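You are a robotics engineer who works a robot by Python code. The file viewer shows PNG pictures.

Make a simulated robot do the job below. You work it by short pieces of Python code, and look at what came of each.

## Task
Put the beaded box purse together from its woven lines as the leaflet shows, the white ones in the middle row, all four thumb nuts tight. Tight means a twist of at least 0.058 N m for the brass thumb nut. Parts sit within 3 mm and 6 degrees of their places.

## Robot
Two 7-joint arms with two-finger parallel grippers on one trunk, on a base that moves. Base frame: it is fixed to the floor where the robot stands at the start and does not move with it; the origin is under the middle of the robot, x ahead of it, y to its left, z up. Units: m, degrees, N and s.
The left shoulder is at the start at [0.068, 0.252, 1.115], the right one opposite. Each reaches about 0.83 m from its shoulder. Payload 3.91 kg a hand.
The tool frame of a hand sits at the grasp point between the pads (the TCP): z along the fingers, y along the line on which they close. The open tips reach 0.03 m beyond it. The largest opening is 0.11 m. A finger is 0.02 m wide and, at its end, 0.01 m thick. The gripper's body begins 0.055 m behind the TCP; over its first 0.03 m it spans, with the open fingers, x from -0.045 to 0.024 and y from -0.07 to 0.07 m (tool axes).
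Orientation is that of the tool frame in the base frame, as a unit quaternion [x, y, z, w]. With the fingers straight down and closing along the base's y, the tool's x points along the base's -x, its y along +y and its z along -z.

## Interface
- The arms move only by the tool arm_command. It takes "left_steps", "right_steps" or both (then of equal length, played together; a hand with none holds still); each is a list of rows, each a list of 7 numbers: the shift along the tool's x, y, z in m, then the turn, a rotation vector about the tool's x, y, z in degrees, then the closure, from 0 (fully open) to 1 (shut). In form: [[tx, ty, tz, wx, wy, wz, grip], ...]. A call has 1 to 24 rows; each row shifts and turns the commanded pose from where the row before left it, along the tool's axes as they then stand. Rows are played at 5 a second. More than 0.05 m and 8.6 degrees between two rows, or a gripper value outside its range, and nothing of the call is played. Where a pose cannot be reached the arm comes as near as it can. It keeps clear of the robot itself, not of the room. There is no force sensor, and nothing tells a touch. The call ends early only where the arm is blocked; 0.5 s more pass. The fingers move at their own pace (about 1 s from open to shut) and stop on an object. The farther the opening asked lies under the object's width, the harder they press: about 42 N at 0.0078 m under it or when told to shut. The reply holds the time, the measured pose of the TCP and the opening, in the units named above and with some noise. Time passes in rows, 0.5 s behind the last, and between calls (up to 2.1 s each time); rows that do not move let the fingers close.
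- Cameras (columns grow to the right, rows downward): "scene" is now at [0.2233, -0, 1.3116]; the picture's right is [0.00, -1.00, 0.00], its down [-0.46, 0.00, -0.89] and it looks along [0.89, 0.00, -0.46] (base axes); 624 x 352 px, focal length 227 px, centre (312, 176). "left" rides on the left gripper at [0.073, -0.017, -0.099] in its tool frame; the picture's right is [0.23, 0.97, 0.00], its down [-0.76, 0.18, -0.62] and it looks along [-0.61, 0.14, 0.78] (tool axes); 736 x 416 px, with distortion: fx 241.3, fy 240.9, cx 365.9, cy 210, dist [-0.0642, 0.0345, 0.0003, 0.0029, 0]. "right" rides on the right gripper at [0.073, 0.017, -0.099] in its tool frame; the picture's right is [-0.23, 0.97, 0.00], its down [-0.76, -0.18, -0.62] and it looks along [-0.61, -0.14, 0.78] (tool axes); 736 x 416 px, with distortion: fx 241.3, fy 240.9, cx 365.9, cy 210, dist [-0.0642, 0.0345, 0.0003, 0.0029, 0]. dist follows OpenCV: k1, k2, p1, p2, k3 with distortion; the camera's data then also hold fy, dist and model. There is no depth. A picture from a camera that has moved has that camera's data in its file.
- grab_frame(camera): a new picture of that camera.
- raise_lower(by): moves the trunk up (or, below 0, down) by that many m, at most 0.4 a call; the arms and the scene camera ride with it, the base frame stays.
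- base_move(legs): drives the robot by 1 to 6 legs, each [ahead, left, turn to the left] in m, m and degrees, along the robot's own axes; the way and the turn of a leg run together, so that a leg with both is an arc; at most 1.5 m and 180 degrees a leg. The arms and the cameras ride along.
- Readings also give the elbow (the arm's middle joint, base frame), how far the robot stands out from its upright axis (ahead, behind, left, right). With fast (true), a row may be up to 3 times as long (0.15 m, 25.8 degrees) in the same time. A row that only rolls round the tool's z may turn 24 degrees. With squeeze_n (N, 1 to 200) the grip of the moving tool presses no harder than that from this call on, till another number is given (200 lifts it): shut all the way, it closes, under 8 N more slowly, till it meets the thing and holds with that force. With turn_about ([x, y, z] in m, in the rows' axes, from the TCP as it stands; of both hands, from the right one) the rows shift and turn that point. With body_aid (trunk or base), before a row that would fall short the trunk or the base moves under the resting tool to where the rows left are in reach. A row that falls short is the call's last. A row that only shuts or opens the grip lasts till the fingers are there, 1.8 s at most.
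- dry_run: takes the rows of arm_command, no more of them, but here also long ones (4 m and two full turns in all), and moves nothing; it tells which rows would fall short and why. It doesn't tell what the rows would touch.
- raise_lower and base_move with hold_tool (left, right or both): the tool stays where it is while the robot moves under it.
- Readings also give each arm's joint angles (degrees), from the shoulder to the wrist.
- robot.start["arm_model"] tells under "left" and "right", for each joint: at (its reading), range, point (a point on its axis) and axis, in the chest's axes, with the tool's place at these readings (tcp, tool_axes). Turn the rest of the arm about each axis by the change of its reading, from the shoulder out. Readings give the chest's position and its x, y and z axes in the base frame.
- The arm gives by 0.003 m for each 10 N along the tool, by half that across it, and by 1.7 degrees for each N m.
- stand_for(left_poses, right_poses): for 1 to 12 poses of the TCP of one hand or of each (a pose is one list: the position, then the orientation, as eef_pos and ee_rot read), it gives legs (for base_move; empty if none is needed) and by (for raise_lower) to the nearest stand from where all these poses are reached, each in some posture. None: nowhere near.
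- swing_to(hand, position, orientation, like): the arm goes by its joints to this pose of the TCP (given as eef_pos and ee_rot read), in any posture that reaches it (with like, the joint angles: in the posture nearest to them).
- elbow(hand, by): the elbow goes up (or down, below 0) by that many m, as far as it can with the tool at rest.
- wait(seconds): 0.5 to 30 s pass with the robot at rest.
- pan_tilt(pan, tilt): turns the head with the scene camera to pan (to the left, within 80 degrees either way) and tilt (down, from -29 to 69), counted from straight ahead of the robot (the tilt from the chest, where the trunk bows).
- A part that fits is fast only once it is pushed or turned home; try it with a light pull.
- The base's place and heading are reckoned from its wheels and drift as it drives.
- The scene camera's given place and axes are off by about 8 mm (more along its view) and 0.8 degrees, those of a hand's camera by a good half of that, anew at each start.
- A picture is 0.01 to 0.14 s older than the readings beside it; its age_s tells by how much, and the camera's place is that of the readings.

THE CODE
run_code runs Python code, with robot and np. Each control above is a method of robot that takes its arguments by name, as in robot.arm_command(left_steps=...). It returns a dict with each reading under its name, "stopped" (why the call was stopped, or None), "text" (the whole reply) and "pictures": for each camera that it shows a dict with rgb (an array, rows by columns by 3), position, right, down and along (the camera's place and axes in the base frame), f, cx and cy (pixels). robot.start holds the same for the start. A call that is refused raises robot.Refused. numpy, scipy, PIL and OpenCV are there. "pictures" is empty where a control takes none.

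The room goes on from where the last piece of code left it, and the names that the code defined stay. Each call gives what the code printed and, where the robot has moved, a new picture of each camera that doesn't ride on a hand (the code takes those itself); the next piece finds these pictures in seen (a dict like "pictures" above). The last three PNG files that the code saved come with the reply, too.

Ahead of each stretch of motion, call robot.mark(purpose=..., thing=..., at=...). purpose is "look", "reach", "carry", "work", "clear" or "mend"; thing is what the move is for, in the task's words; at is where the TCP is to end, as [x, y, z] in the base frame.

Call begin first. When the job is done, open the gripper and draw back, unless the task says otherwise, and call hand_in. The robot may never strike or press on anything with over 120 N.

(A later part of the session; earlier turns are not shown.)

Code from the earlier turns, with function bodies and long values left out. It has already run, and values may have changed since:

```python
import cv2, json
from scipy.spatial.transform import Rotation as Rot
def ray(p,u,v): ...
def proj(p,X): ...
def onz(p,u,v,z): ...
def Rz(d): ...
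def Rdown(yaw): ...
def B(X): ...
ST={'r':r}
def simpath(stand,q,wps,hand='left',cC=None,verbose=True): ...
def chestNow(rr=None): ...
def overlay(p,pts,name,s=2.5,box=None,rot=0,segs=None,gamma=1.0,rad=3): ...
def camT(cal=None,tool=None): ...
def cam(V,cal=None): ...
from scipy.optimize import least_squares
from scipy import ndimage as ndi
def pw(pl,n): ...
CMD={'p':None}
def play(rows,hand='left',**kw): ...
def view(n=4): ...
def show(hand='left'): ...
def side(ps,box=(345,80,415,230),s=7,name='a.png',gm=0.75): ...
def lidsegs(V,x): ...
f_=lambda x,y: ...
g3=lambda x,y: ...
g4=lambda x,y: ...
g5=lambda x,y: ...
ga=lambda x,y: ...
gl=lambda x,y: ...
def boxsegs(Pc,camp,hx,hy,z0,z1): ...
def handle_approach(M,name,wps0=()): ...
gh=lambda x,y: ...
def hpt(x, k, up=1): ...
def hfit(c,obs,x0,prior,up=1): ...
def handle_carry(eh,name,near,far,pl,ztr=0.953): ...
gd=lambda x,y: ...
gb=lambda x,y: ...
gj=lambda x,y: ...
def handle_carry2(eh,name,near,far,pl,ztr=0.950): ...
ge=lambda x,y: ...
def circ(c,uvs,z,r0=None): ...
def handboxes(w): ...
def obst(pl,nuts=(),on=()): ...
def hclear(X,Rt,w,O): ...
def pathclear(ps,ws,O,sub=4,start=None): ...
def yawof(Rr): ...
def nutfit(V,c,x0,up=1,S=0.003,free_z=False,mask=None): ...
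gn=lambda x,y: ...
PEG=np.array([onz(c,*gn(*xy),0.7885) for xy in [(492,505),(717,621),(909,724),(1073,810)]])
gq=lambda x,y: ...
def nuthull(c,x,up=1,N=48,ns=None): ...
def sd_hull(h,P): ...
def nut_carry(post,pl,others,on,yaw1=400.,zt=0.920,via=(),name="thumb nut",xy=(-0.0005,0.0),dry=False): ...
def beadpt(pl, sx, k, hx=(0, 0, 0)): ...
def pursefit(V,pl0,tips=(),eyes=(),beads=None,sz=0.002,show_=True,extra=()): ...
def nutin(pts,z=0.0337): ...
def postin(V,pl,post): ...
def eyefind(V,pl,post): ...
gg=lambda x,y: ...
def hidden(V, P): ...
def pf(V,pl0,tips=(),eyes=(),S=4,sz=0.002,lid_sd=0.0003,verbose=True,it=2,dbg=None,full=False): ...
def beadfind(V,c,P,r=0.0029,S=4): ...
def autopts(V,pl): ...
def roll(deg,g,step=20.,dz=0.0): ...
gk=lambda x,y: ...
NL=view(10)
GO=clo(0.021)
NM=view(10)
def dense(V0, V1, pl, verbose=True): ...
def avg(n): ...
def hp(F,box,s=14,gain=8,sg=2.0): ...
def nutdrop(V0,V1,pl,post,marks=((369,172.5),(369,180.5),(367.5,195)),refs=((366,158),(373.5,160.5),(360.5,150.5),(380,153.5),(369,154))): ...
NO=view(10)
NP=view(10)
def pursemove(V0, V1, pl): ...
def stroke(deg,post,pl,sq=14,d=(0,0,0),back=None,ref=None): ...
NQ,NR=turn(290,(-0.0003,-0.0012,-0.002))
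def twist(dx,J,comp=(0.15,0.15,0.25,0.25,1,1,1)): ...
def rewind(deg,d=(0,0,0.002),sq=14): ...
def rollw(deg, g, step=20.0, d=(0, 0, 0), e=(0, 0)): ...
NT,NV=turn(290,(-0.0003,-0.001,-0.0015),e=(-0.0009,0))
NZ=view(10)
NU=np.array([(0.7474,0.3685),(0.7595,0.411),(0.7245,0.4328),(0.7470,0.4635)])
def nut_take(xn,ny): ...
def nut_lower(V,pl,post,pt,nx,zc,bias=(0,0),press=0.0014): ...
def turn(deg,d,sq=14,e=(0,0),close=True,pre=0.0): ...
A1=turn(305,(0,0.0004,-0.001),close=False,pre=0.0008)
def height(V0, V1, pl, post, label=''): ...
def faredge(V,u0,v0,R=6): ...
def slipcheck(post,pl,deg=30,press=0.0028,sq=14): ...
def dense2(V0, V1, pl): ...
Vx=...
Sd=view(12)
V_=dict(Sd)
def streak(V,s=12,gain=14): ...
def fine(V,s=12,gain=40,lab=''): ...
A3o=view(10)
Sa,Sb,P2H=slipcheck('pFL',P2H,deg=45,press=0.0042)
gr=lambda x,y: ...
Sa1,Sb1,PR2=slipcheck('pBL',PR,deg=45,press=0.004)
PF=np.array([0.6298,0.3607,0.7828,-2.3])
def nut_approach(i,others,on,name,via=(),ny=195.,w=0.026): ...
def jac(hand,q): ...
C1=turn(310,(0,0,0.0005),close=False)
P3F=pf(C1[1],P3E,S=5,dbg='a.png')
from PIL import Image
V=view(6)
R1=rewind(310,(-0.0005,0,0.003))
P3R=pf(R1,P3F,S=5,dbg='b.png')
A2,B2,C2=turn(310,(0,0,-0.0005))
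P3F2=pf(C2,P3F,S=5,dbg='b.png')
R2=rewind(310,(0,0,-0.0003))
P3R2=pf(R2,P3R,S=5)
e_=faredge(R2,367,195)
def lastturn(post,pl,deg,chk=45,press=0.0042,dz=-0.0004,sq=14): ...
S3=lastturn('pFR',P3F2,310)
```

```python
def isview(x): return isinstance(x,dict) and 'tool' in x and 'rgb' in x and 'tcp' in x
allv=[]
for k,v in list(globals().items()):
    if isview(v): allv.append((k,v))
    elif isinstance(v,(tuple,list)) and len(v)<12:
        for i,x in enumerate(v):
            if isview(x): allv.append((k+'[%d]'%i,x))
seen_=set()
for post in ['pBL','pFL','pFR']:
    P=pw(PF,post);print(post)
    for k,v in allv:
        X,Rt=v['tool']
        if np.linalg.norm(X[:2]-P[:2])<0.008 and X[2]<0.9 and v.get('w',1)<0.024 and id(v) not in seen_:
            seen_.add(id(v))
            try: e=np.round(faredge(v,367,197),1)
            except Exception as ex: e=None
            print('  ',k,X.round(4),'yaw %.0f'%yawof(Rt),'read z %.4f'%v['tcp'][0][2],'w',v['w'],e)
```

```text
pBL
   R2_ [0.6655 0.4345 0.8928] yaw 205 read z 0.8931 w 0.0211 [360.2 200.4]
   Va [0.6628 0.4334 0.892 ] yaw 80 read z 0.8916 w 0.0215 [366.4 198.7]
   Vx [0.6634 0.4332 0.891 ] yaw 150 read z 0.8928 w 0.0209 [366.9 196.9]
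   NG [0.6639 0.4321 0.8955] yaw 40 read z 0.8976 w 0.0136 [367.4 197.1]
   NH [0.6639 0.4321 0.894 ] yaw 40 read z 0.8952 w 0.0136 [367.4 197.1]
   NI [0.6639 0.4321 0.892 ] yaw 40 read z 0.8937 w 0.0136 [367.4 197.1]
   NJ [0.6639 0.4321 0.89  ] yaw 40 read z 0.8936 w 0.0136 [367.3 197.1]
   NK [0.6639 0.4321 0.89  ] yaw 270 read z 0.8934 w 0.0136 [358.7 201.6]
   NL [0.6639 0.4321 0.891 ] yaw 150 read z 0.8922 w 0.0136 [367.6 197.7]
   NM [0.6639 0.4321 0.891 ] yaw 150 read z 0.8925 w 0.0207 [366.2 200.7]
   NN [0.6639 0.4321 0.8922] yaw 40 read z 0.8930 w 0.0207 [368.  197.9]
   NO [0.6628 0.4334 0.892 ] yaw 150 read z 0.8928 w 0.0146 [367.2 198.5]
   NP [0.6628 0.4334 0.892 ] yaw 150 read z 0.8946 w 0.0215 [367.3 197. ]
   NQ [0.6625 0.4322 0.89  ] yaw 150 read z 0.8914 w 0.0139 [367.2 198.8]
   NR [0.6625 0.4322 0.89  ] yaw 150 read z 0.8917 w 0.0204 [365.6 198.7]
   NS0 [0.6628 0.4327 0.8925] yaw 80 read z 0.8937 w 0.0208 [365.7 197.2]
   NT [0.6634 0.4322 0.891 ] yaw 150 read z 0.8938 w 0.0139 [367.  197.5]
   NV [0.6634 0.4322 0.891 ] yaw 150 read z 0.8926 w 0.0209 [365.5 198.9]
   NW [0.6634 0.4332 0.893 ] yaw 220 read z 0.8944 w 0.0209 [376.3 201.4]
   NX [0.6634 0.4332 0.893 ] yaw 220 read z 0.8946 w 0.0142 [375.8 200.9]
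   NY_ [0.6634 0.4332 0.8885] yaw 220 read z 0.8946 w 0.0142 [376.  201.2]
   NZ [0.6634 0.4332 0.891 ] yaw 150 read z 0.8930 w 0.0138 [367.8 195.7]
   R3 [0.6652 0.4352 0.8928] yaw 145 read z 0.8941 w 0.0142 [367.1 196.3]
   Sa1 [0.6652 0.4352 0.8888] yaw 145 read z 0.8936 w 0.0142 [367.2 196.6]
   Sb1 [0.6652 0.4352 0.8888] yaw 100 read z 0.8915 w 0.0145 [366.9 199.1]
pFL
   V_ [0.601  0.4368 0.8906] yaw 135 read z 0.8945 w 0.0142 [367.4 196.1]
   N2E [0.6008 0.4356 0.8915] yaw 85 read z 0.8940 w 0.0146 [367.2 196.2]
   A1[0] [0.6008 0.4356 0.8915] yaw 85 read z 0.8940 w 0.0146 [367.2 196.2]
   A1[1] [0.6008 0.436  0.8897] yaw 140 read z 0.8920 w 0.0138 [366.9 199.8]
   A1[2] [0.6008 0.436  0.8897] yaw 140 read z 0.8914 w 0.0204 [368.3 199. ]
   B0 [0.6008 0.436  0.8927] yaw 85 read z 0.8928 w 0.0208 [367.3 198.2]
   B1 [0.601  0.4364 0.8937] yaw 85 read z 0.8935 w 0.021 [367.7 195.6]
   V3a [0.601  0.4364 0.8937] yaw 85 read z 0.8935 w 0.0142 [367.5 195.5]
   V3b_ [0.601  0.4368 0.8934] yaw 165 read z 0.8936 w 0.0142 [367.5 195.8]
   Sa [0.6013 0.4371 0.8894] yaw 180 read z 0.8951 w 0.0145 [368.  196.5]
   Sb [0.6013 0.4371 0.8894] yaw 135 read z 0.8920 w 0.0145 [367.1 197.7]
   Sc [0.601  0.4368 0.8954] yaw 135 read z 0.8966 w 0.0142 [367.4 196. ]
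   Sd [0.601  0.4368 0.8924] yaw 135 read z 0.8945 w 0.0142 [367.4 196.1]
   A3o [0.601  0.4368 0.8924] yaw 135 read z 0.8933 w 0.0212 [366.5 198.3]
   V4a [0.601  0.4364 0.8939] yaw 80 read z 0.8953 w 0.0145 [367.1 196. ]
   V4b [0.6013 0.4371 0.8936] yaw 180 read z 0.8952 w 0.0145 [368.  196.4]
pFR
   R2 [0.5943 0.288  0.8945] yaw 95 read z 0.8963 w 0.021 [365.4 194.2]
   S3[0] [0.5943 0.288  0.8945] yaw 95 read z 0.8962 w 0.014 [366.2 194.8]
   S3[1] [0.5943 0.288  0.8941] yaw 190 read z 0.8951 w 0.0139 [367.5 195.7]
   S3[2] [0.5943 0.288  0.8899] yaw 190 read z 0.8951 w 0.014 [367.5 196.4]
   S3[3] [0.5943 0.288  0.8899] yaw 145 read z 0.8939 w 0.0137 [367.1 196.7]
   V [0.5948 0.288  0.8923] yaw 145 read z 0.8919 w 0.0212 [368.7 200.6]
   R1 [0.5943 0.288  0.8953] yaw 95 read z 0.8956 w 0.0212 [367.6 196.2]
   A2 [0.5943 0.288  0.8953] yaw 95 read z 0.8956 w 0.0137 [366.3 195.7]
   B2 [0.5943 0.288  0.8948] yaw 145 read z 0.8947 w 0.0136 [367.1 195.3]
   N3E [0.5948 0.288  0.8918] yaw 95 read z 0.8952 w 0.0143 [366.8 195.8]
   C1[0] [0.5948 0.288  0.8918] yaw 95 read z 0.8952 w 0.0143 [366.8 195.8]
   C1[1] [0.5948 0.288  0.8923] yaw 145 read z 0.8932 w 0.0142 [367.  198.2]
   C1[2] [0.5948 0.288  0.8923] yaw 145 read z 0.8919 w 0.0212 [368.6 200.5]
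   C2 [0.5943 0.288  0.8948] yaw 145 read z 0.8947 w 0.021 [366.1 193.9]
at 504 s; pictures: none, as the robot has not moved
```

```python
zz=[]
for i in range(8):
    r=robot.grab_frame(camera='left');zz.append(np.r_[r['pictures']['left']['position']])
print(np.round(zz,4)); print([k for k in r])
for nm,a,b,post in [('nut1',Sa1,Sb1,'pBL'),('nut2',Sa,Sb,'pFL'),('nut3 control',S3[2],S3[3],'pFR')]:
    pa=pf(a,PF,S=6,verbose=False);pa=pf(a,pa,S=3);pb=pf(b,pa,S=5,verbose=False);pb=pf(b,pb,S=3);print(nm);postin(a,pa,post);postin(b,pb,post)
    print(' rd',a['rd'][0].round(4),b['rd'][0].round(4))
```

```text
[[ 0.7041 -0.0729  0.9934]
 [ 0.7041 -0.0729  0.9934]
 [ 0.7041 -0.0729  0.9934]
 [ 0.7041 -0.0729  0.9934]
 [ 0.7041 -0.0729  0.9934]
 [ 0.7041 -0.0729  0.9934]
 [ 0.7041 -0.0729  0.9934]
 [ 0.7041 -0.0729  0.9934]]
['stopped', 'text', 'taken', 'pictures']
purse [ 0.6295  0.3605  0.7783 -1.1667] sd [0.5  0.25 0.2  0.18] n 21 med res 1.08 out 8 extras [ 0.7  0.1  0.6  0.2  0.   0.5  0.5  0.4 -0.3]
purse [ 0.6308  0.3618  0.782  -2.1243] sd [0.51 0.24 0.25 0.3 ] n 18 med res 0.78 out 3 extras [ 0.3  0.5  0.1  0.5 -0.3  1.   0.5  0.6  0.2]
nut1
post tip in tool frame [-1.6   1.5  27.05]
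post tip in tool frame [-0.33 -0.44 23.31]
 rd [0.6616 0.4317 0.8952] [0.6629 0.4314 0.8923]
purse [ 0.6291  0.3609  0.7792 -2.5256] sd [0.32 0.35 0.25 0.25] n 23 med res 1.70 out 8 extras [ 0.2 -0.2 -0.1  0.5  0.3  0.8  1.1 -0.9  0.6]
purse [ 0.6289  0.3609  0.7818 -2.758 ] sd [0.27 0.26 0.2  0.17] n 21 med res 0.75 out 5 extras [ 0.1  0.1  0.6  0.6  0.1  0.5  1.2 -0.2  0.2]
nut2
post tip in tool frame [-0.83 -0.14 26.71]
post tip in tool frame [-0.74  0.37 24.08]
 rd [0.5988 0.4339 0.8953] [0.5995 0.4331 0.8929]
purse [ 0.6285  0.3607  0.7796 -1.9393] sd [0.31 0.22 0.25 0.17] n 25 med res 0.95 out 7 extras [ 0.2  0.1  0.6  0.7 -0.3  0.8  1.1  0.7 -0.2]
purse [ 0.6283  0.3602  0.7817 -2.5092] sd [0.28 0.4  0.25 0.24] n 20 med res 1.12 out 4 extras [ 0.3 -0.6  0.3  0.2  0.   0.3  1.4  1.1  0.2]
nut3 control
post tip in tool frame [-0.59  1.08 26.82]
post tip in tool frame [-0.32  1.82 24.74]
 rd [0.5917 0.2843 0.8964] [0.5916 0.2834 0.8942]
at 504 s; pictures: none, as the robot has not moved
```

```python
pB=pf(NV,PF,S=5)
for a,b,l in [(NM,NP,'1: s2 250'),(NP,NR,'1: s3 290'),(NR,NV,'1: s4 290'),(NV,Vx,'1: s5 70'),(NM,Vx,'1: all')]:
    try: height(a,b,pf(a,PF,S=5,verbose=False),'pBL',l)
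    except Exception as ex: print(l,ex)
try: height(A1[2],A3o,pf(A1[2],PF,S=5,verbose=False),'pFL','2: s2..end')
except Exception as ex: print(ex)
def nutzoom(V,R=15,s=12,g=1.0,c=None):
    e=faredge(V,367,197) if c is None else c;F=V.get('F',V['rgb'].astype(np.float32));u,v=e[0]+0.3,e[1]-10
    xs=np.arange(-R,R,1/s);ys=np.arange(-R-6,R,1/s);X,Y=np.meshgrid(u+xs,v+ys)
    I=np.stack([ndi.map_coordinates(F[...,k],[Y,X],order=3) for k in range(3)],-1);L=np.log(I[...,:2].sum(-1).clip(1)+10)
    H=L-ndi.gaussian_filter(L,1.6*s)
    return np.vstack([I.clip(0,255),np.repeat((128+H*900*g).clip(0,255)[...,None],3,-1)]).astype(np.uint8)
Image.fromarray(np.hstack([nutzoom(v,s=10) for v in (NM,NP,NR,NV,Vx)])).save('a.png')
Image.fromarray(np.hstack([nutzoom(v,s=10) for v in (C1[2],V,C2,R1,R2)])).save('b.png')
```

```text
purse [ 0.6274  0.3596  0.7816 -1.1286] sd [0.45 0.31 0.21 0.18] n 15 med res 0.90 out 4 extras [ 0.5 -0.1  0.5  0.3  0.3  0.4 -0.  -0.6 -0. ]
1: s2 250 nut height change mm -0.49 du -0.19 edge [366.2 200.7] [367.4 197. ] hand [ 0.32 -0.36  0.83  0.3   0.1  -0.88]
1: s3 290 nut height change mm -0.66 du -0.28 edge [367.4 197. ] [365.2 198.7] hand [ 0.2   0.08  0.02 -0.2  -0.11 -0.26]
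1: s4 290 nut height change mm -0.17 du 0.16 edge [365.2 198.7] [365.  198.9] hand [ 0.13 -0.5  -0.02  0.18  0.42  0.22]
1: s5 70 nut height change mm 0.22 du 0.19 edge [365.  198.9] [364.  196.7] hand [-1.85 -1.13  0.08  0.07 -0.11  0.33]
1: all nut height change mm -0.99 du -0.04 edge [366.2 200.7] [364.  196.7] hand [-1.44 -1.94  0.83  0.36  0.22 -0.55]
2: s2..end nut height change mm -0.29 du -0.83 edge [368.3 199. ] [366.5 198.3] hand [ 0.59 -2.79 -0.32  0.7   0.15  0.46]
at 504 s; pictures: a.png, b.png
```

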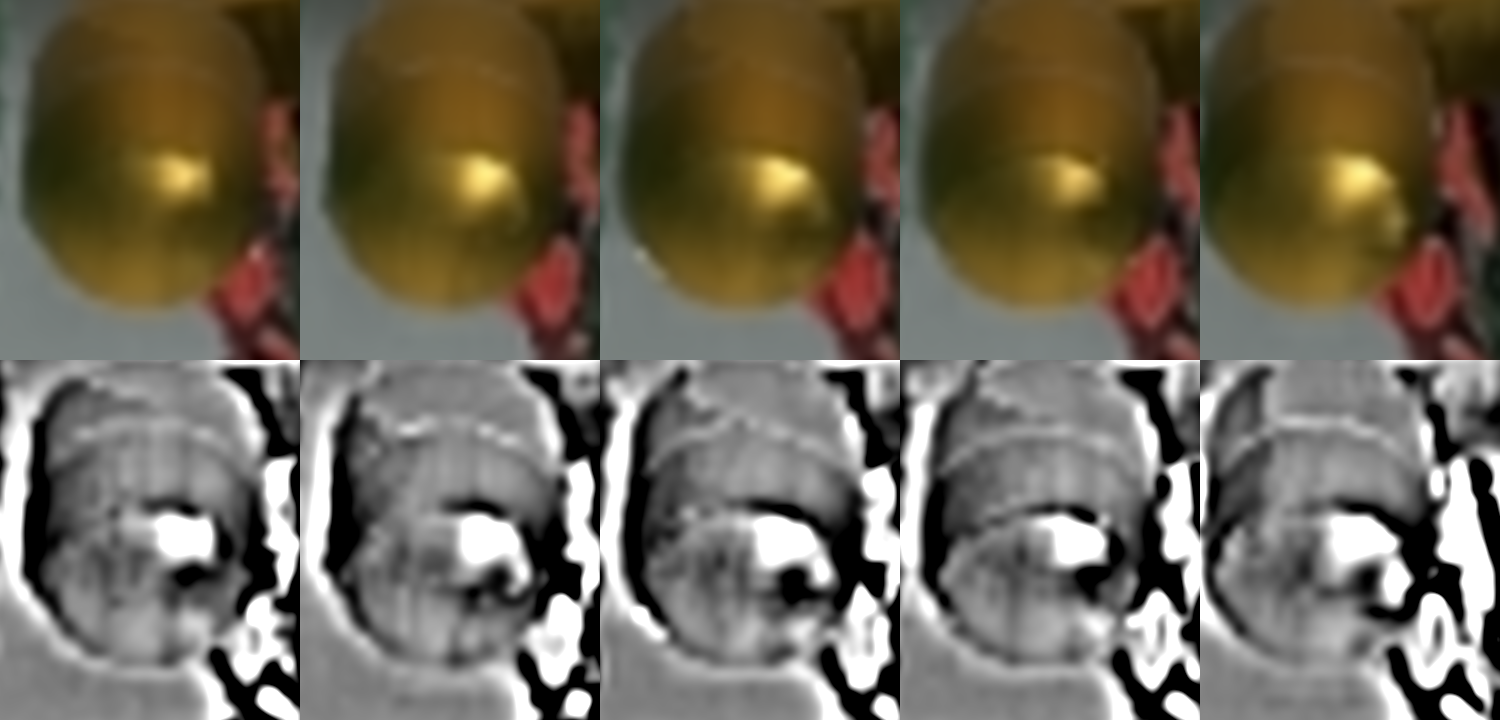

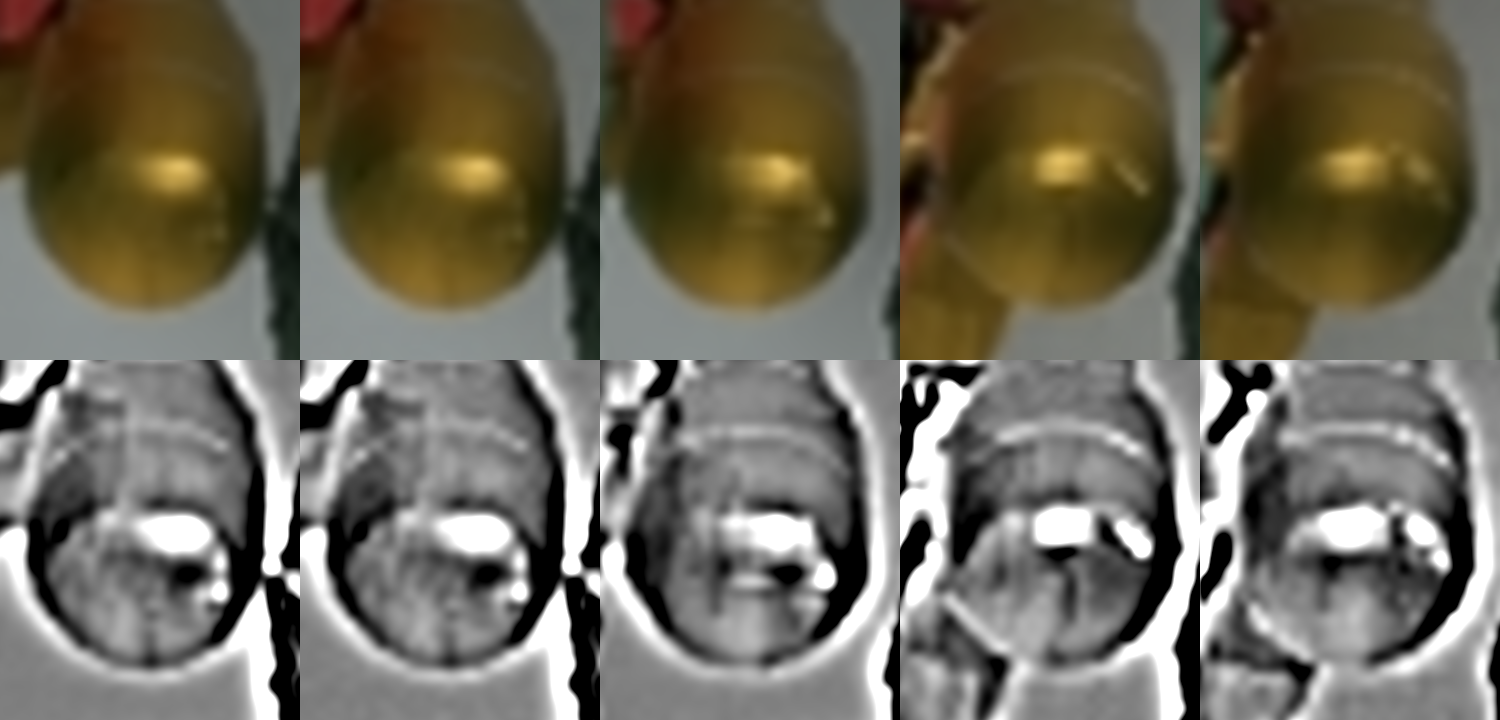

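```python
def absmove(V0,V1,dbg=None,pl=None):
    pl=PF if pl is None else pl
    c0=cam(V0);g0=cv2.cvtColor(V0['rgb'],cv2.COLOR_RGB2GRAY);g1=cv2.cvtColor(V1['rgb'],cv2.COLOR_RGB2GRAY)
    m=np.zeros_like(g0);vv,uu=np.mgrid[:416,:736]
    body=(vv>215+(uu-190)*0.13)&(uu>130-(vv-280)*1.1)&(uu<680+(vv-280)*1.0)
    m[~body&(vv>8)&(vv<408)&(uu>8)&(uu<728)&~((uu>285)&(uu<460)&(vv>146))]=255
    p0=cv2.goodFeaturesToTrack(g0,600,0.002,5,mask=m,blockSize=5)
    p1,st,er=cv2.calcOpticalFlowPyrLK(g0,g1,p0,None,winSize=(11,11),maxLevel=2,criteria=(3,60,0.001))
    pb,st2,_=cv2.calcOpticalFlowPyrLK(g1,g0,p1,None,winSize=(11,11),maxLevel=2,criteria=(3,60,0.001))
    ok=(st[:,0]==1)&(st2[:,0]==1)&(np.linalg.norm(pb-p0,axis=2)[:,0]<0.15);p0=p0[ok,0];p1=p1[ok,0]
    gx,gy=np.gradient(cv2.GaussianBlur(g0.astype(np.float32),(0,0),0.7))[::-1];Sx=[cv2.boxFilter(a,-1,(11,11)) for a in (gx*gx,gx*gy,gy*gy)]
    P=[];U=[];W=[];U0=[];Rp=Rz(pl[3])
    for a,b in zip(p0,p1):
        o,d=ray(c0,*a);d=d/np.linalg.norm(d);ol,dl=Rp.T@(o-pl[:3]),Rp.T@d
        lo,hi=(np.array([-0.048,-0.092,-0.005])-ol)/dl,(np.array([0.048,0.092,0.16])-ol)/dl;t0,t1=np.minimum(lo,hi).max(),np.maximum(lo,hi).min()
        if t0<t1 and t1>0: continue
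        ts=[(0.969-o[0])/d[0] if d[0]>0 else 9,(0.572-o[1])/d[1] if d[1]>0 else 9,2.0]
        if d[2]<0:
            t=(0.783-o[2])/d[2];h=o+d*t
            ts.append(t if h[0]>0.535 else -o[2]/d[2])
        i,j=int(a[1]),int(a[0]);M=np.array([[Sx[0][i,j],Sx[1][i,j]],[Sx[1][i,j],Sx[2][i,j]]]);w,v=np.linalg.eigh(M)
        P.append(o+d*min(ts));U.append(b);U0.append(a);W.append((v*(1/np.sqrt(0.06**2+0.05/np.maximum(w,1e-3)))).T)
    P,U,W=np.array(P),np.array(U),np.array(W);X1,R1_=V1['tool']
    mk=lambda x:camT(None,(X1+x[:3]*1e-3,Rot.from_rotvec(x[3:],degrees=True).as_matrix()@R1_))
    s=least_squares(lambda x:np.einsum('nij,nj->ni',W,proj(mk(x),P)-U).ravel(),np.zeros(6),loss='cauchy')
    sd=np.sqrt(np.diag(np.linalg.inv(s.jac.T@s.jac)))
    if dbg: overlay(V0,list(np.array(U0)),dbg,box=(0,0,736,416),s=2)
    return s.x,sd,len(P),np.median(np.abs(s.fun))
for l,a,b in [('1 s1',NL,NM),('1 s2',NO,NP),('1 s3',NQ,NR),('1 s4',NT,NV),('1 s5',NZ,Vx),('2 s1',A1[1],A1[2]),('2 s3',Sd,A3o),('3 s1',C1[1],C1[2]),('3 s2',B2,C2),
              ('1 shut s1-s2',NL,NO),('1 shut s2-s3',NO,NQ),('1 shut s3-s4',NQ,NT),('1 shut s4-s5',NT,NZ),('2 shut s3-s4',V_,Sb),('3 shut s1-s2',C1[1],B2),('3 shut s2-s3',B2,S3[3]),('3 R1-R2',R1,R2)]:
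    x,sd,n,r_=absmove(a,b,dbg='a.png' if l=='3 s2' else 'b.png' if l=='1 s4' else None);print(l,x.round(2),'sd',sd[[2,5]].round(2),n,round(r_,2))
```

```text
1 s1 [ 0.52 -1.03 -0.55 -0.48 -0.23  0.16] sd [0.28 0.03] 23 1.87
1 s2 [-1.1   0.98  0.37 -0.38 -0.55  0.08] sd [0.21 0.02] 28 0.81
1 s3 [-0.85 -0.61 -0.62 -0.44 -0.37  0.21] sd [0.17 0.02] 32 1.5
1 s4 [ 0.32 -2.9  -1.29  0.79 -0.09 -0.18] sd [0.29 0.04] 18 1.57
1 s5 [ 0.75 -1.28  1.36 -0.9   0.77 -0.1 ] sd [0.22 0.02] 28 2.02
2 s1 [ 14.38  21.14 -27.96  -0.59   0.81   0.4 ] sd [27.06  0.31] 10 0.94
2 s3 [-49.25  30.09  68.17   0.37  -2.32   1.39] sd [63.9   1.21] 20 0.61
3 s1 [ 1.04  0.69 -1.2  -0.02 -0.11  0.25] sd [0.05 0.01] 148 2.53
3 s2 [-1.13 -0.35  0.19  0.03  0.03  0.31] sd [0.03 0.  ] 174 1.97
1 shut s1-s2 [ 0.18  0.77 -0.46 -0.65 -0.08  0.2 ] sd [0.26 0.05] 23 0.96
1 shut s2-s3 [-0.59 -0.6   0.44  0.95 -0.3  -0.32] sd [0.29 0.03] 23 0.54
1 shut s3-s4 [ 0.27  1.08  0.66 -0.77  0.4   0.31] sd [0.25 0.03] 31 1.31
1 shut s4-s5 [-0.35 -0.37  0.23 -0.03 -0.28  0.23] sd [0.36 0.03] 17 0.62
2 shut s3-s4 [-18.7  -37.41  69.05   1.25  -2.18  -0.52] sd [78.51  1.36] 15 0.81
3 shut s1-s2 [ 1.28  0.1  -1.08  0.12 -0.05  0.29] sd [0.06 0.01] 139 2.23
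3 shut s2-s3 [ 0.2   0.    2.87 -0.19 -0.23 -0.18] sd [0.03 0.01] 130 3.19
3 R1-R2 [-0.02  0.57  0.57 -0.08 -0.03  0.1 ] sd [0.07 0.01] 104 2.4
at 504 s; pictures: b.png, a.png
```

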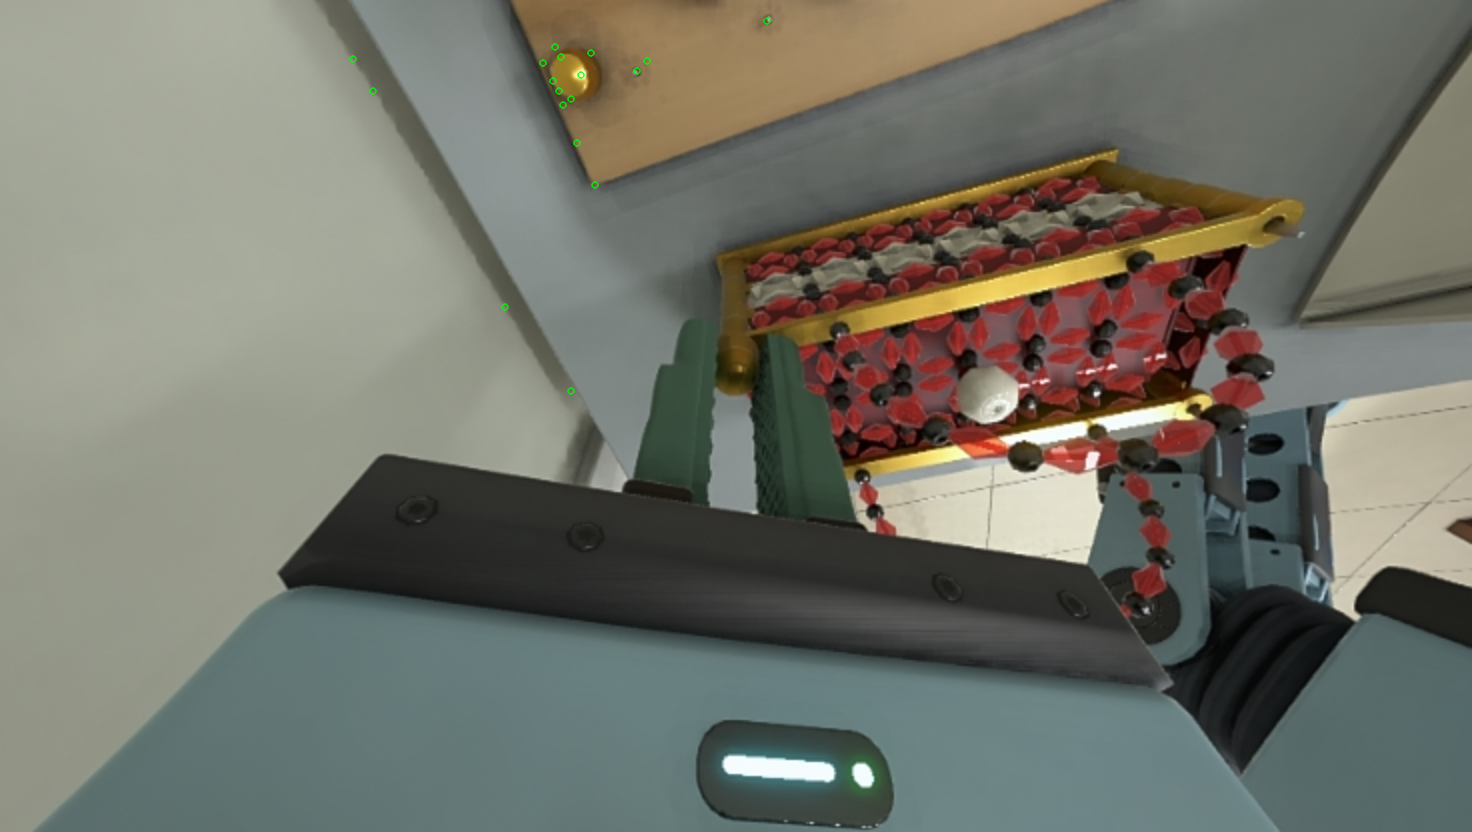

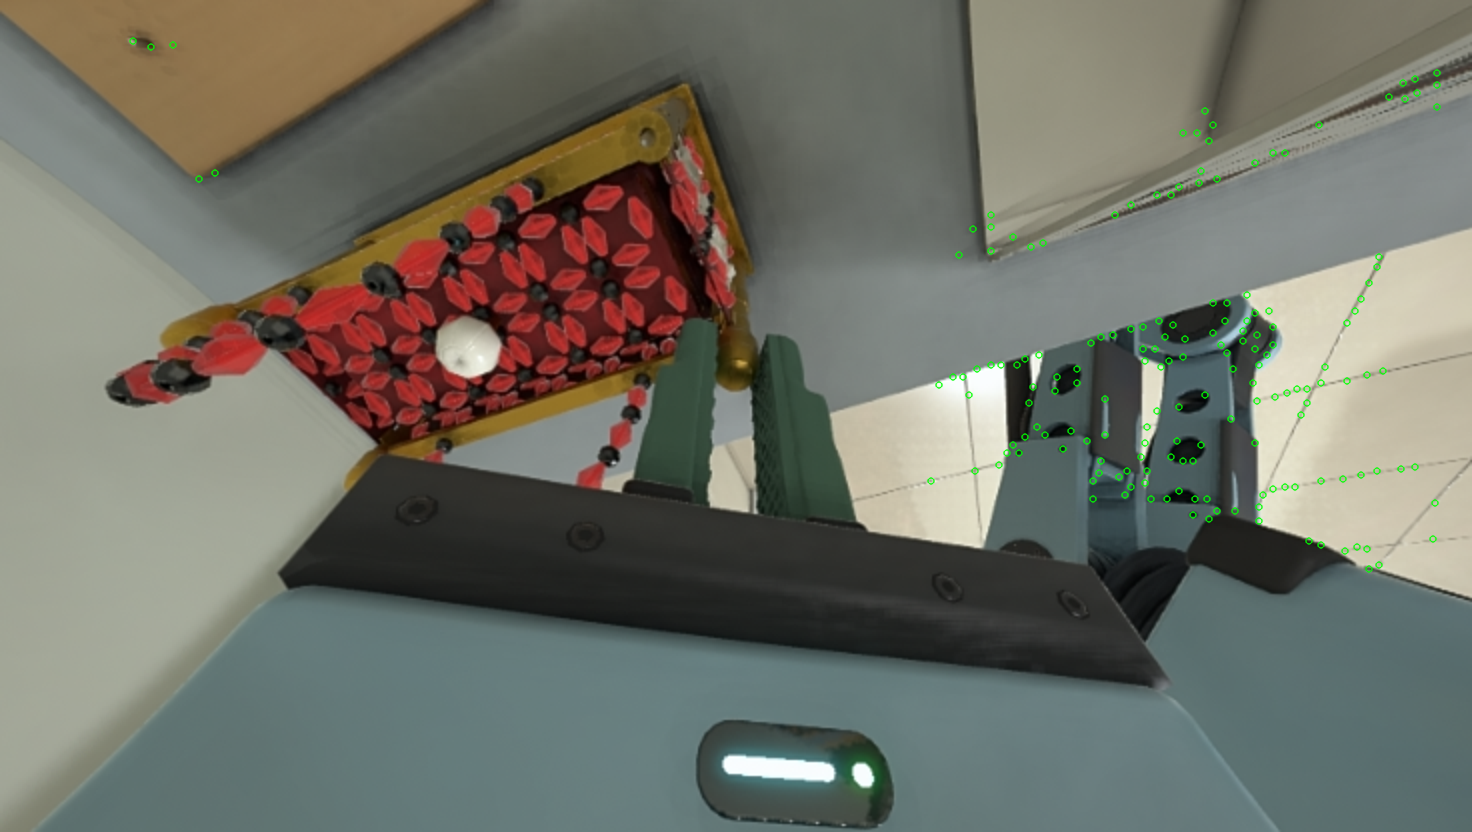

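```python
play([[0,0,-0.0035,0,0,0,1.0],[0,0,0,0,0,0,GO]],squeeze_n=14);show();C3=view(10);C3['F']=np.mean([robot.grab_frame(camera='left')['pictures']['left']['rgb'].astype(np.float32) for _ in range(20)],0)
height(C2,C3,P3F2,'pFR','stroke 3')
R3_=rewind(310,(0,0,0.0005));show()
P3R3=pf(R3_,P3R2,S=5);pt=postin(R3_,P3R3,'pFR');e_=faredge(R3_,367,195);print('edge',np.round(e_,2))
height(R2,R3_,P3R2,'pFR','stroke 3 (seen from the start side)')
side([S3[3],C3,R2,R3_],box=(335,145,405,215),s=6,name='a.png',gm=0.7)
```

```text
t 504.3 cmd [0.5943 0.288  0.8934] 145.00 | read-cmd mm [-1.7 -2.9  1.5] deg [-0.01 -0.11 -0.67] w 0.0208 q [-26, 136, -95, 136, 86, 59, -165] clear 0.049 0.049
stroke 3 nut height change mm -0.08 du 0.02 edge [366.  193.9] [367.9 195.3] hand [ 1.04  0.75  0.82 -0.12  0.01 -0.27]
t 507.6 cmd [0.5943 0.288  0.8939] 95.00 | read-cmd mm [-2.4 -2.4  1.7] deg [ 0.2  -0.11 -0.43] w 0.0208 q [-34, 136, -93, 136, 88, 65, 145] clear 0.039 0.036
purse [ 0.6288  0.3617  0.7823 -2.5318] sd [0.37 0.79 0.83 0.43] n 8 med res 0.46 out 0 extras [ 0.1 -0.3  0.2  0.2 -0.   0.3  1.5  0.8  0.1]
post tip in tool frame [-0.22  0.76 28.14]
edge [365.11 194.7 ]
stroke 3 (seen from the start side) nut height change mm 2.77 du 10.90 edge [361.4 204.7] [373.4 207.9] hand [ 0.62 -0.07  0.27  0.26 -0.23  0.05]
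at 508 s; pictures: scene, a.png
```

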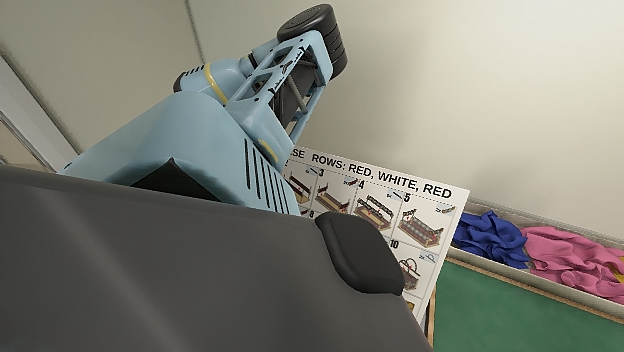

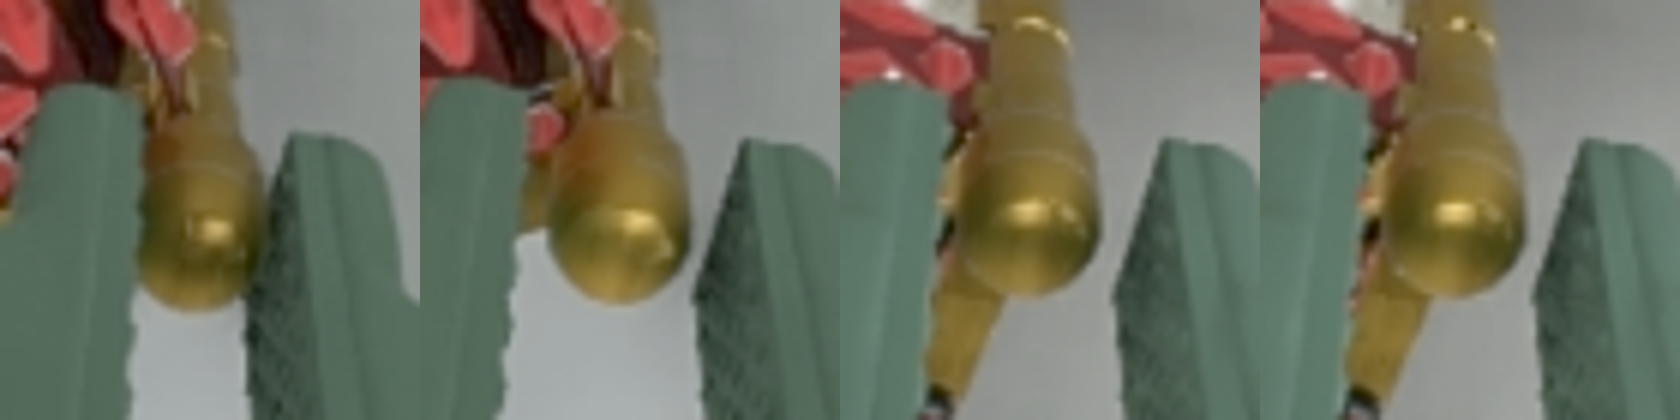

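```python
def height2(V0,V1,pl,post,label='',g0=(366.5,196)):
    P=pw(pl,post);c0=cam(V0);e0=faredge(V0,*g0);e0=faredge(V0,*e0);Q=onz(c0,*e0,P[2]+0.008)
    c1,x=dense2(V0,V1,pl);g_=proj(c1,Q)[0];e=faredge(V1,g_[0],g_[1]);dv=(proj(c1,Q+[0,0,0.001])[0]-g_)[1];h=(e[1]-g_[1])/dv
    print(label,'nut height change mm %.2f'%h,'du %.2f'%(e[0]-g_[0]),'edge',np.round(e0,1),np.round(e,1),'hand',x.round(2));return h
height2(R1,R2,P3R,'pFR','s2');height2(R2,R3_,P3R2,'pFR','s3');height2(R1,R3_,P3R,'pFR','s2+s3');height2(C1[2],C3,P3F,'pFR','s2+s3',(368,200))
S4=lastturn('pFR',P3F2,310)
print('edges s3',[np.round(faredge(v,367,196),1) for v in S3[:4]]);print('edges s4',[np.round(faredge(v,367,197),1) for v in S4[:4]])
for i in range(4):
    c1,x=dense2(S3[i],S4[i],P3F2);print(i,'hand in s4 against s3, mm',(S4[i]['tool'][0]*1e3+x[:3]-S3[i]['tool'][0]*1e3).round(2),x[3:].round(2))
side(S4[:4],box=(335,145,405,215),s=6,name='a.png',gm=0.7)
```

```text
s2 nut height change mm 3.94 du -0.06 edge [353.9 208.4] [351.3 210.9] hand [-1.96  0.61  0.84 -0.17 -0.07 -0.44]
s3 nut height change mm 0.47 du -3.35 edge [364.4 194.4] [362.1 195.4] hand [ 0.62 -0.07  0.27  0.26 -0.23  0.05]
s2+s3 nut height change mm 4.27 du -0.09 edge [353.9 208.4] [352.2 211.7] hand [-1.4   0.38  1.18  0.17 -0.3  -0.4 ]
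s2+s3 nut height change mm -0.77 du -0.16 edge [368.7 200.5] [367.9 195.3] hand [-1.63  0.29  0.79  0.1  -0.31 -0.72]
t 511.7 cmd [0.5943 0.288  0.8935] 190.00 | read-cmd mm [-1.9 -2.   1.4] deg [ 0.   -0.   -0.72] w 0.0144 q [-27, 136, -95, 136, 86, 60, -119] clear 0.048 0.064
t 512.1 cmd [0.5943 0.288  0.8893] 190.00 | read-cmd mm [-2.1 -2.4  5.7] deg [ 0.   -0.   -0.83] w 0.0145 q [-27, 136, -95, 136, 86, 60, -120] clear 0.047 0.063
t 513.5 cmd [0.5943 0.288  0.8893] 145.00 | read-cmd mm [-2.5 -2.   2.9] deg [ 0.11 -0.12 -0.42] w 0.0143 q [-26, 136, -95, 136, 86, 58, -164] clear 0.048 0.048
post tip in tool frame [-1.66  1.31 25.59]
post tip in tool frame [-0.69  1.58 23.26]
hand sank: readings 2.8 mm, pictures 2.3 mm; nut edge in hand [367.  198.5] [366.9 198.2]
edges s3 [array([366.2, 194.8]), array([367.5, 195.7]), array([367.5, 196.4]), array([367.1, 196.7])]
edges s4 [array([365.9, 194.7]), array([367. , 197.7]), array([367. , 198.5]), array([366.9, 198.2])]
0 hand in s4 against s3, mm [-0.12 -0.09 -0.34] [ 0.28 -0.25 -0.01]
1 hand in s4 against s3, mm [ 1.69  0.21 -0.1 ] [0.13 0.25 0.5 ]
2 hand in s4 against s3, mm [ 1.36  0.22 -0.41] [0.04 0.05 0.31]
3 hand in s4 against s3, mm [ 0.31 -0.14 -1.55] [0.03 0.35 0.57]
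at 513 s; pictures: scene, a.png
```

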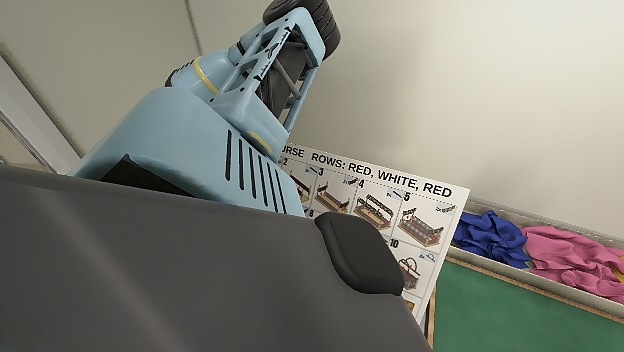

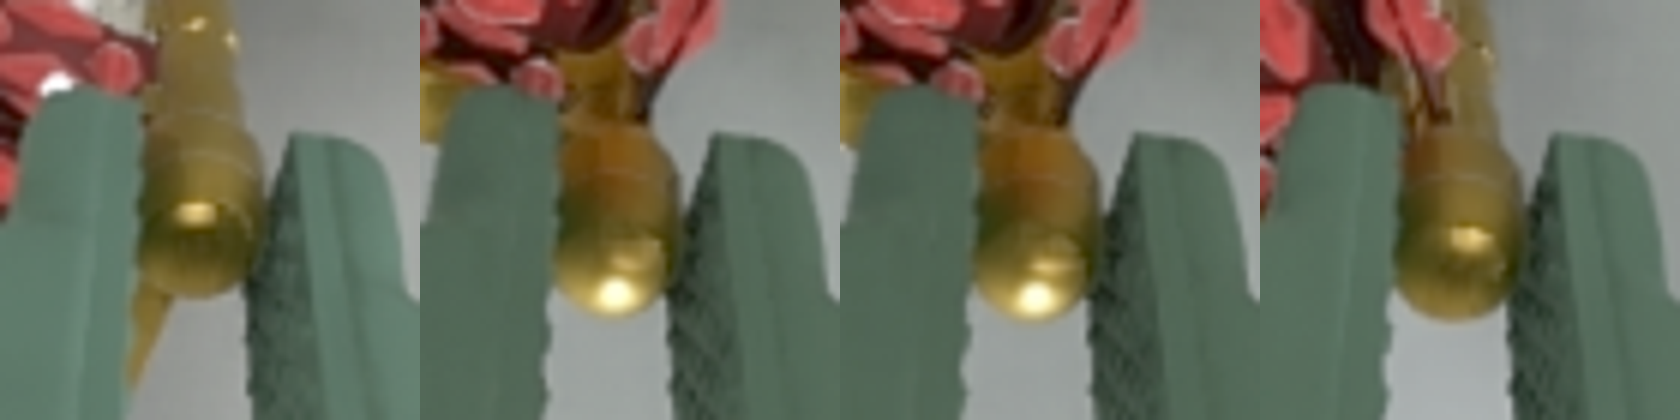

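```python
robot.mark(purpose="clear",thing="third thumb nut",at=list(B([0.5943,0.288,0.92])))
play([[0,0,-0.003,0,0,0,1.0],[0,0,0,0,0,0,GO]],squeeze_n=14);show();C4=view(10);C4['F']=np.mean([robot.grab_frame(camera='left')['pictures']['left']['rgb'].astype(np.float32) for _ in range(20)],0)
height(C3,C4,P3F2,'pFR','stroke 4');height(C2,C4,P3F2,'pFR','stroke 3+4');height(C1[2],C4,P3F,'pFR','stroke 2+3+4')
P3F4=pf(C4,P3F2,S=5,dbg='b.png');postin(C4,P3F4,'pFR')
side([C1[2],C2,C3,C4],box=(335,135,405,215),s=6,name='a.png',gm=0.7)
```

```text
t 514.5 cmd [0.5943 0.288  0.8923] 145.00 | read-cmd mm [-1.7 -3.1  1.5] deg [ 0.01  0.11 -0.52] w 0.0224 q [-26, 136, -96, 136, 86, 58, -164] clear 0.049 0.048
stroke 4 nut height change mm -0.29 du 0.05 edge [367.8 195.3] [367.9 196.7] hand [ 0.65 -0.2   0.26  0.04  0.17  0.38]
stroke 3+4 nut height change mm -0.33 du 0.06 edge [366.  193.9] [367.9 196.7] hand [ 1.76  0.52  1.17 -0.09  0.25  0.12]
stroke 2+3+4 nut height change mm -1.04 du -0.20 edge [368.7 200.5] [367.9 196.7] hand [-0.93  0.13  1.    0.16 -0.01 -0.34]
purse [ 0.628   0.3604  0.7835 -2.6642] sd [0.28 0.32 0.26 0.24] n 19 med res 1.28 out 3 extras [ 0.2 -0.3  0.5  0.2 -0.   0.3  1.5  0.8  0.1]
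post tip in tool frame [-0.84  1.9  25.32]
at 515 s; pictures: scene, b.png, a.png
```

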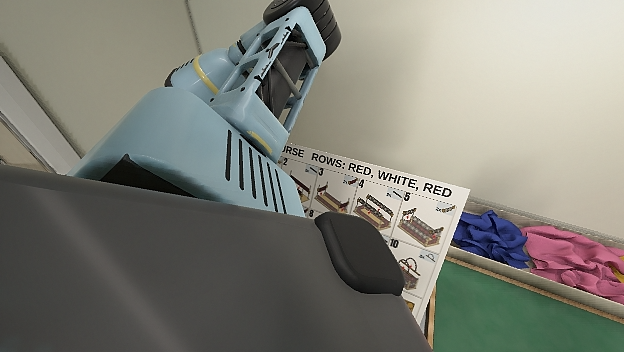

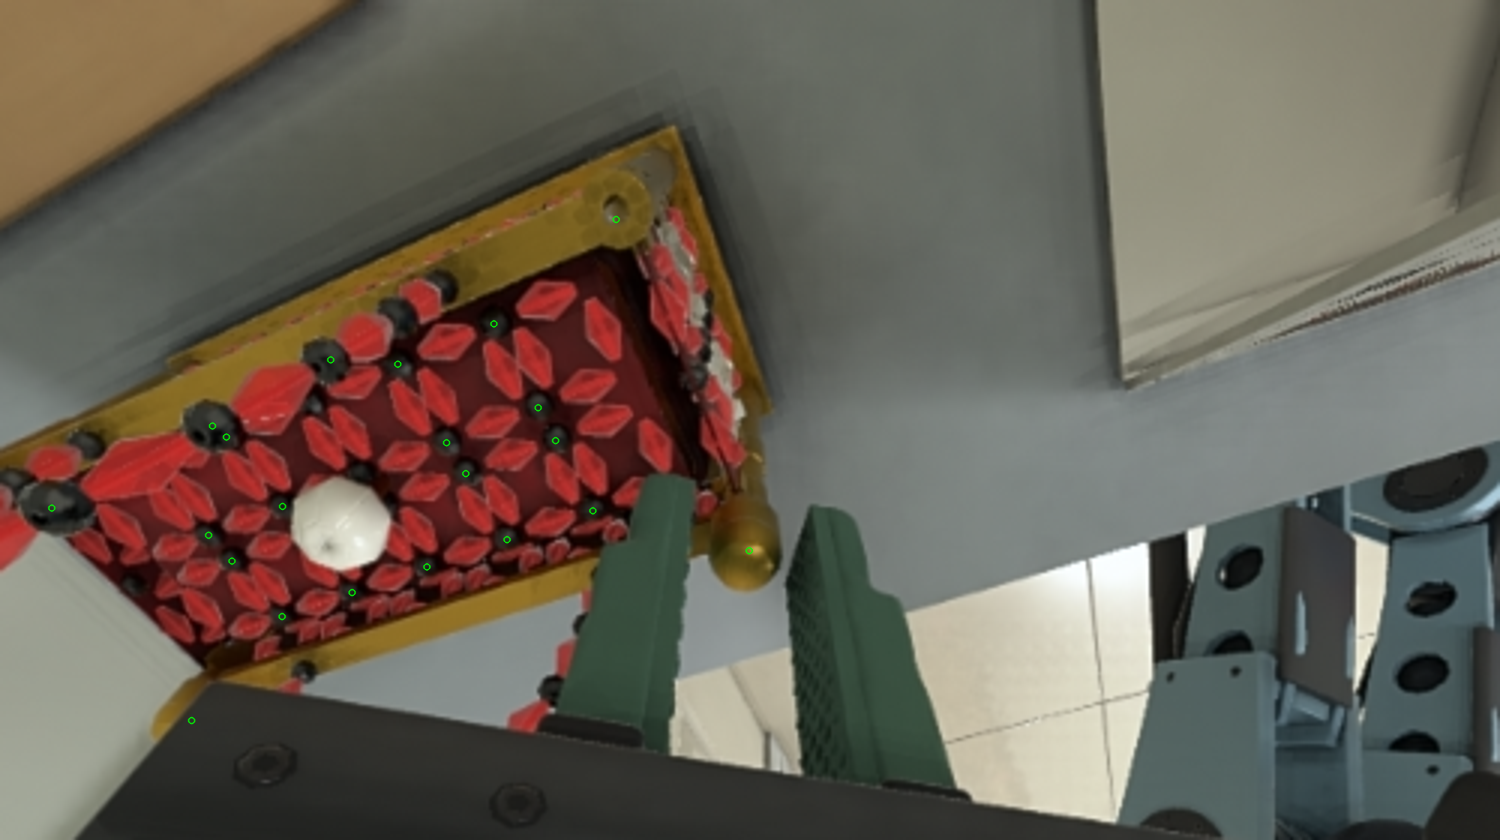

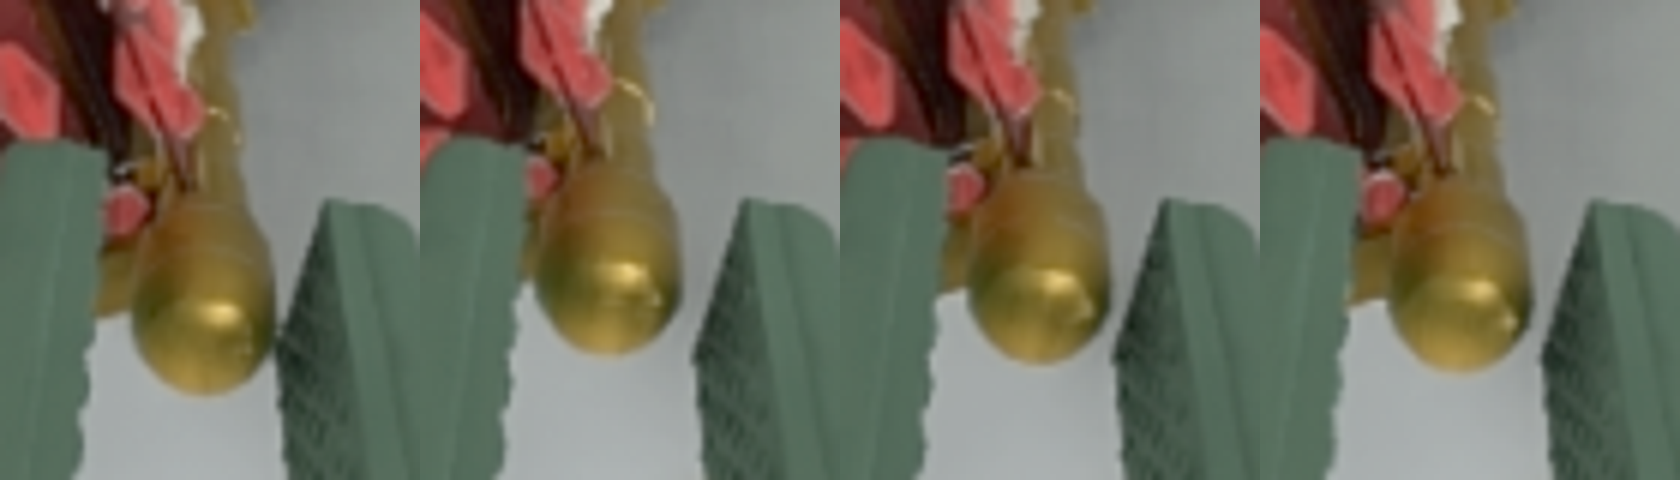

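```python
PF=np.array([0.6293,0.3607,0.7828,-2.45])
n4=np.array(NU[0])+[0.0015,0];print(NU,PEG)
q=np.array(ST['r']['left_joint angles']);c=CMD['p'][0].copy();PB=pw(PF,'pBR');print(PB)
wps=[('up',c+[0,0,0.028],145),('v1',[0.66,0.285,0.925],165),('v2',[0.73,0.31,0.92],190),('over',[n4[0]-0.002,n4[1],0.892],206),('pick',[n4[0],n4[1],0.818],210),('lift',[n4[0],n4[1],0.896],216),
     ('c1',[0.735,0.32,0.92],280),('c2',[0.70,0.29,0.925],350),('post',[PB[0],PB[1],0.92],415),('down',[PB[0],PB[1],0.893],415),('t1',[PB[0],PB[1],0.893],320),('t2',[PB[0],PB[1],0.893],220),('t3',[PB[0],PB[1],0.893],130),
     ('r1',[PB[0],PB[1],0.893],270),('r2',[PB[0],PB[1],0.893],415),('t1',[PB[0],PB[1],0.893],270),('t3',[PB[0],PB[1],0.893],130),('r1',[PB[0],PB[1],0.893],270),('r2',[PB[0],PB[1],0.893],415)]
simpath(None,q,[(a,np.array(b),c_) for a,b,c_ in wps],cC=chestNow())
O=obst(PF,[],['pBL','pFL','pFR'])
print([(y,round(hclear(np.r_[PB[:2],0.893],Rdown(y),0.022,O[np.linalg.norm(O[:,:2]-PB[:2],axis=1)>0.025])[0]*1e3),hclear(np.r_[PB[:2],0.893],Rdown(y),0.022,O[np.linalg.norm(O[:,:2]-PB[:2],axis=1)>0.025])[1]) for y in range(110,470,15)])
```

```text
[[0.7474 0.3685]
 [0.7595 0.411 ]
 [0.7245 0.4328]
 [0.747  0.4635]] [[0.7413 0.4446 0.7885]
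 [0.7417 0.3965 0.7885]
 [0.7417 0.3483 0.7885]
 [0.7423 0.3007 0.7885]]
[0.6581 0.2844 0.8663]
   up cl 0.057 lim 8 sw 151 [-26, 138, -100, 135, 81, 62, -161] [0.73 0.05 1.25]
   v1 cl 0.049 lim 4 sw 152 [-31, 143, -95, 127, 78, 64, -126] [0.73 0.01 1.24]
   v2 cl 0.044 lim 4 sw 155 [-35, 140, -91, 112, 77, 68, -88] [0.74 0.02 1.22]
   over cl 0.045 lim 8 sw 156 [-37, 129, -89, 99, 78, 69, -70] [0.75 0.08 1.19]
   pick cl 0.026 lim 18 sw 150 [-40, 124, -77, 96, 80, 59, -67] [0.75 0.1  1.16]
   lift cl 0.028 lim 17 sw 157 [-38, 130, -89, 99, 78, 70, -60] [0.75 0.08 1.19]
   c1 cl 0.041 lim 8 sw 162 [-42, 139, -91, 110, 80, 74, 1] [0.75 0.02 1.19]
   c2 cl 0.027 lim 4 sw 166 [-46, 143, -92, 120, 83, 78, 65] [ 0.75 -0.01  1.18]
   post cl 0.019 lim 4 sw 168 [-49, 142, -91, 128, 86, 79, 121] [ 0.75 -0.    1.17]
   down cl -0.000 lim 5 sw 166 [-49, 141, -86, 127, 89, 75, 121] [0.75 0.   1.16]
   t1 cl -0.000 lim 6 sw 166 [-49, 141, -86, 127, 89, 75, 26] [0.75 0.   1.16]
   t2 cl 0.000 lim 6 sw 165 [-48, 141, -86, 127, 89, 75, -74] [0.75 0.   1.16]
   t3 cl 0.001 lim 6 sw 165 [-48, 141, -86, 127, 89, 74, -164] [0.75 0.   1.17]
   r1 cl 0.001 lim 6 sw 166 [-49, 141, -86, 127, 89, 75, -24] [0.75 0.   1.16]
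   r2 cl -0.000 lim 6 sw 166 [-49, 141, -86, 127, 89, 75, 121] [0.75 0.   1.16]
   t1 cl -0.000 lim 6 sw 166 [-49, 141, -86, 127, 89, 75, -24] [0.75 0.   1.16]
   t3 cl 0.001 lim 6 sw 165 [-48, 141, -86, 127, 89, 74, -164] [0.75 0.   1.17]
   r1 cl 0.001 lim 6 sw 166 [-49, 141, -86, 127, 89, 75, -24] [0.75 0.   1.16]
   r2 cl -0.000 lim 6 sw 166 [-49, 141, -86, 127, 90, 76, 121] [0.75 0.   1.16]
[(110, 12, 'leaf8'), (125, 10, 'o0'), (140, 7, 'o0'), (155, 5, 'o0'), (170, 5, 'o0'), (185, 5, 'o0'), (200, 5, 'o0'), (215, 7, 'o0'), (230, 10, 'o0'), (245, 13, 'o0'), (260, 16, 'o0'), (275, 16, 'o3'), (290, 13, 'o3'), (305, 10, 'o3'), (320, 7, 'o3'), (335, 5, 'o3'), (350, 5, 'o3'), (365, 5, 'o3'), (380, 5, 'o3'), (395, 7, 'o3'), (410, 10, 'o3'), (425, 13, 'o3'), (440, 7, 'leaf8'), (455, 5, 'leaf8')]
at 515 s; pictures: none, as the robot has not moved
```

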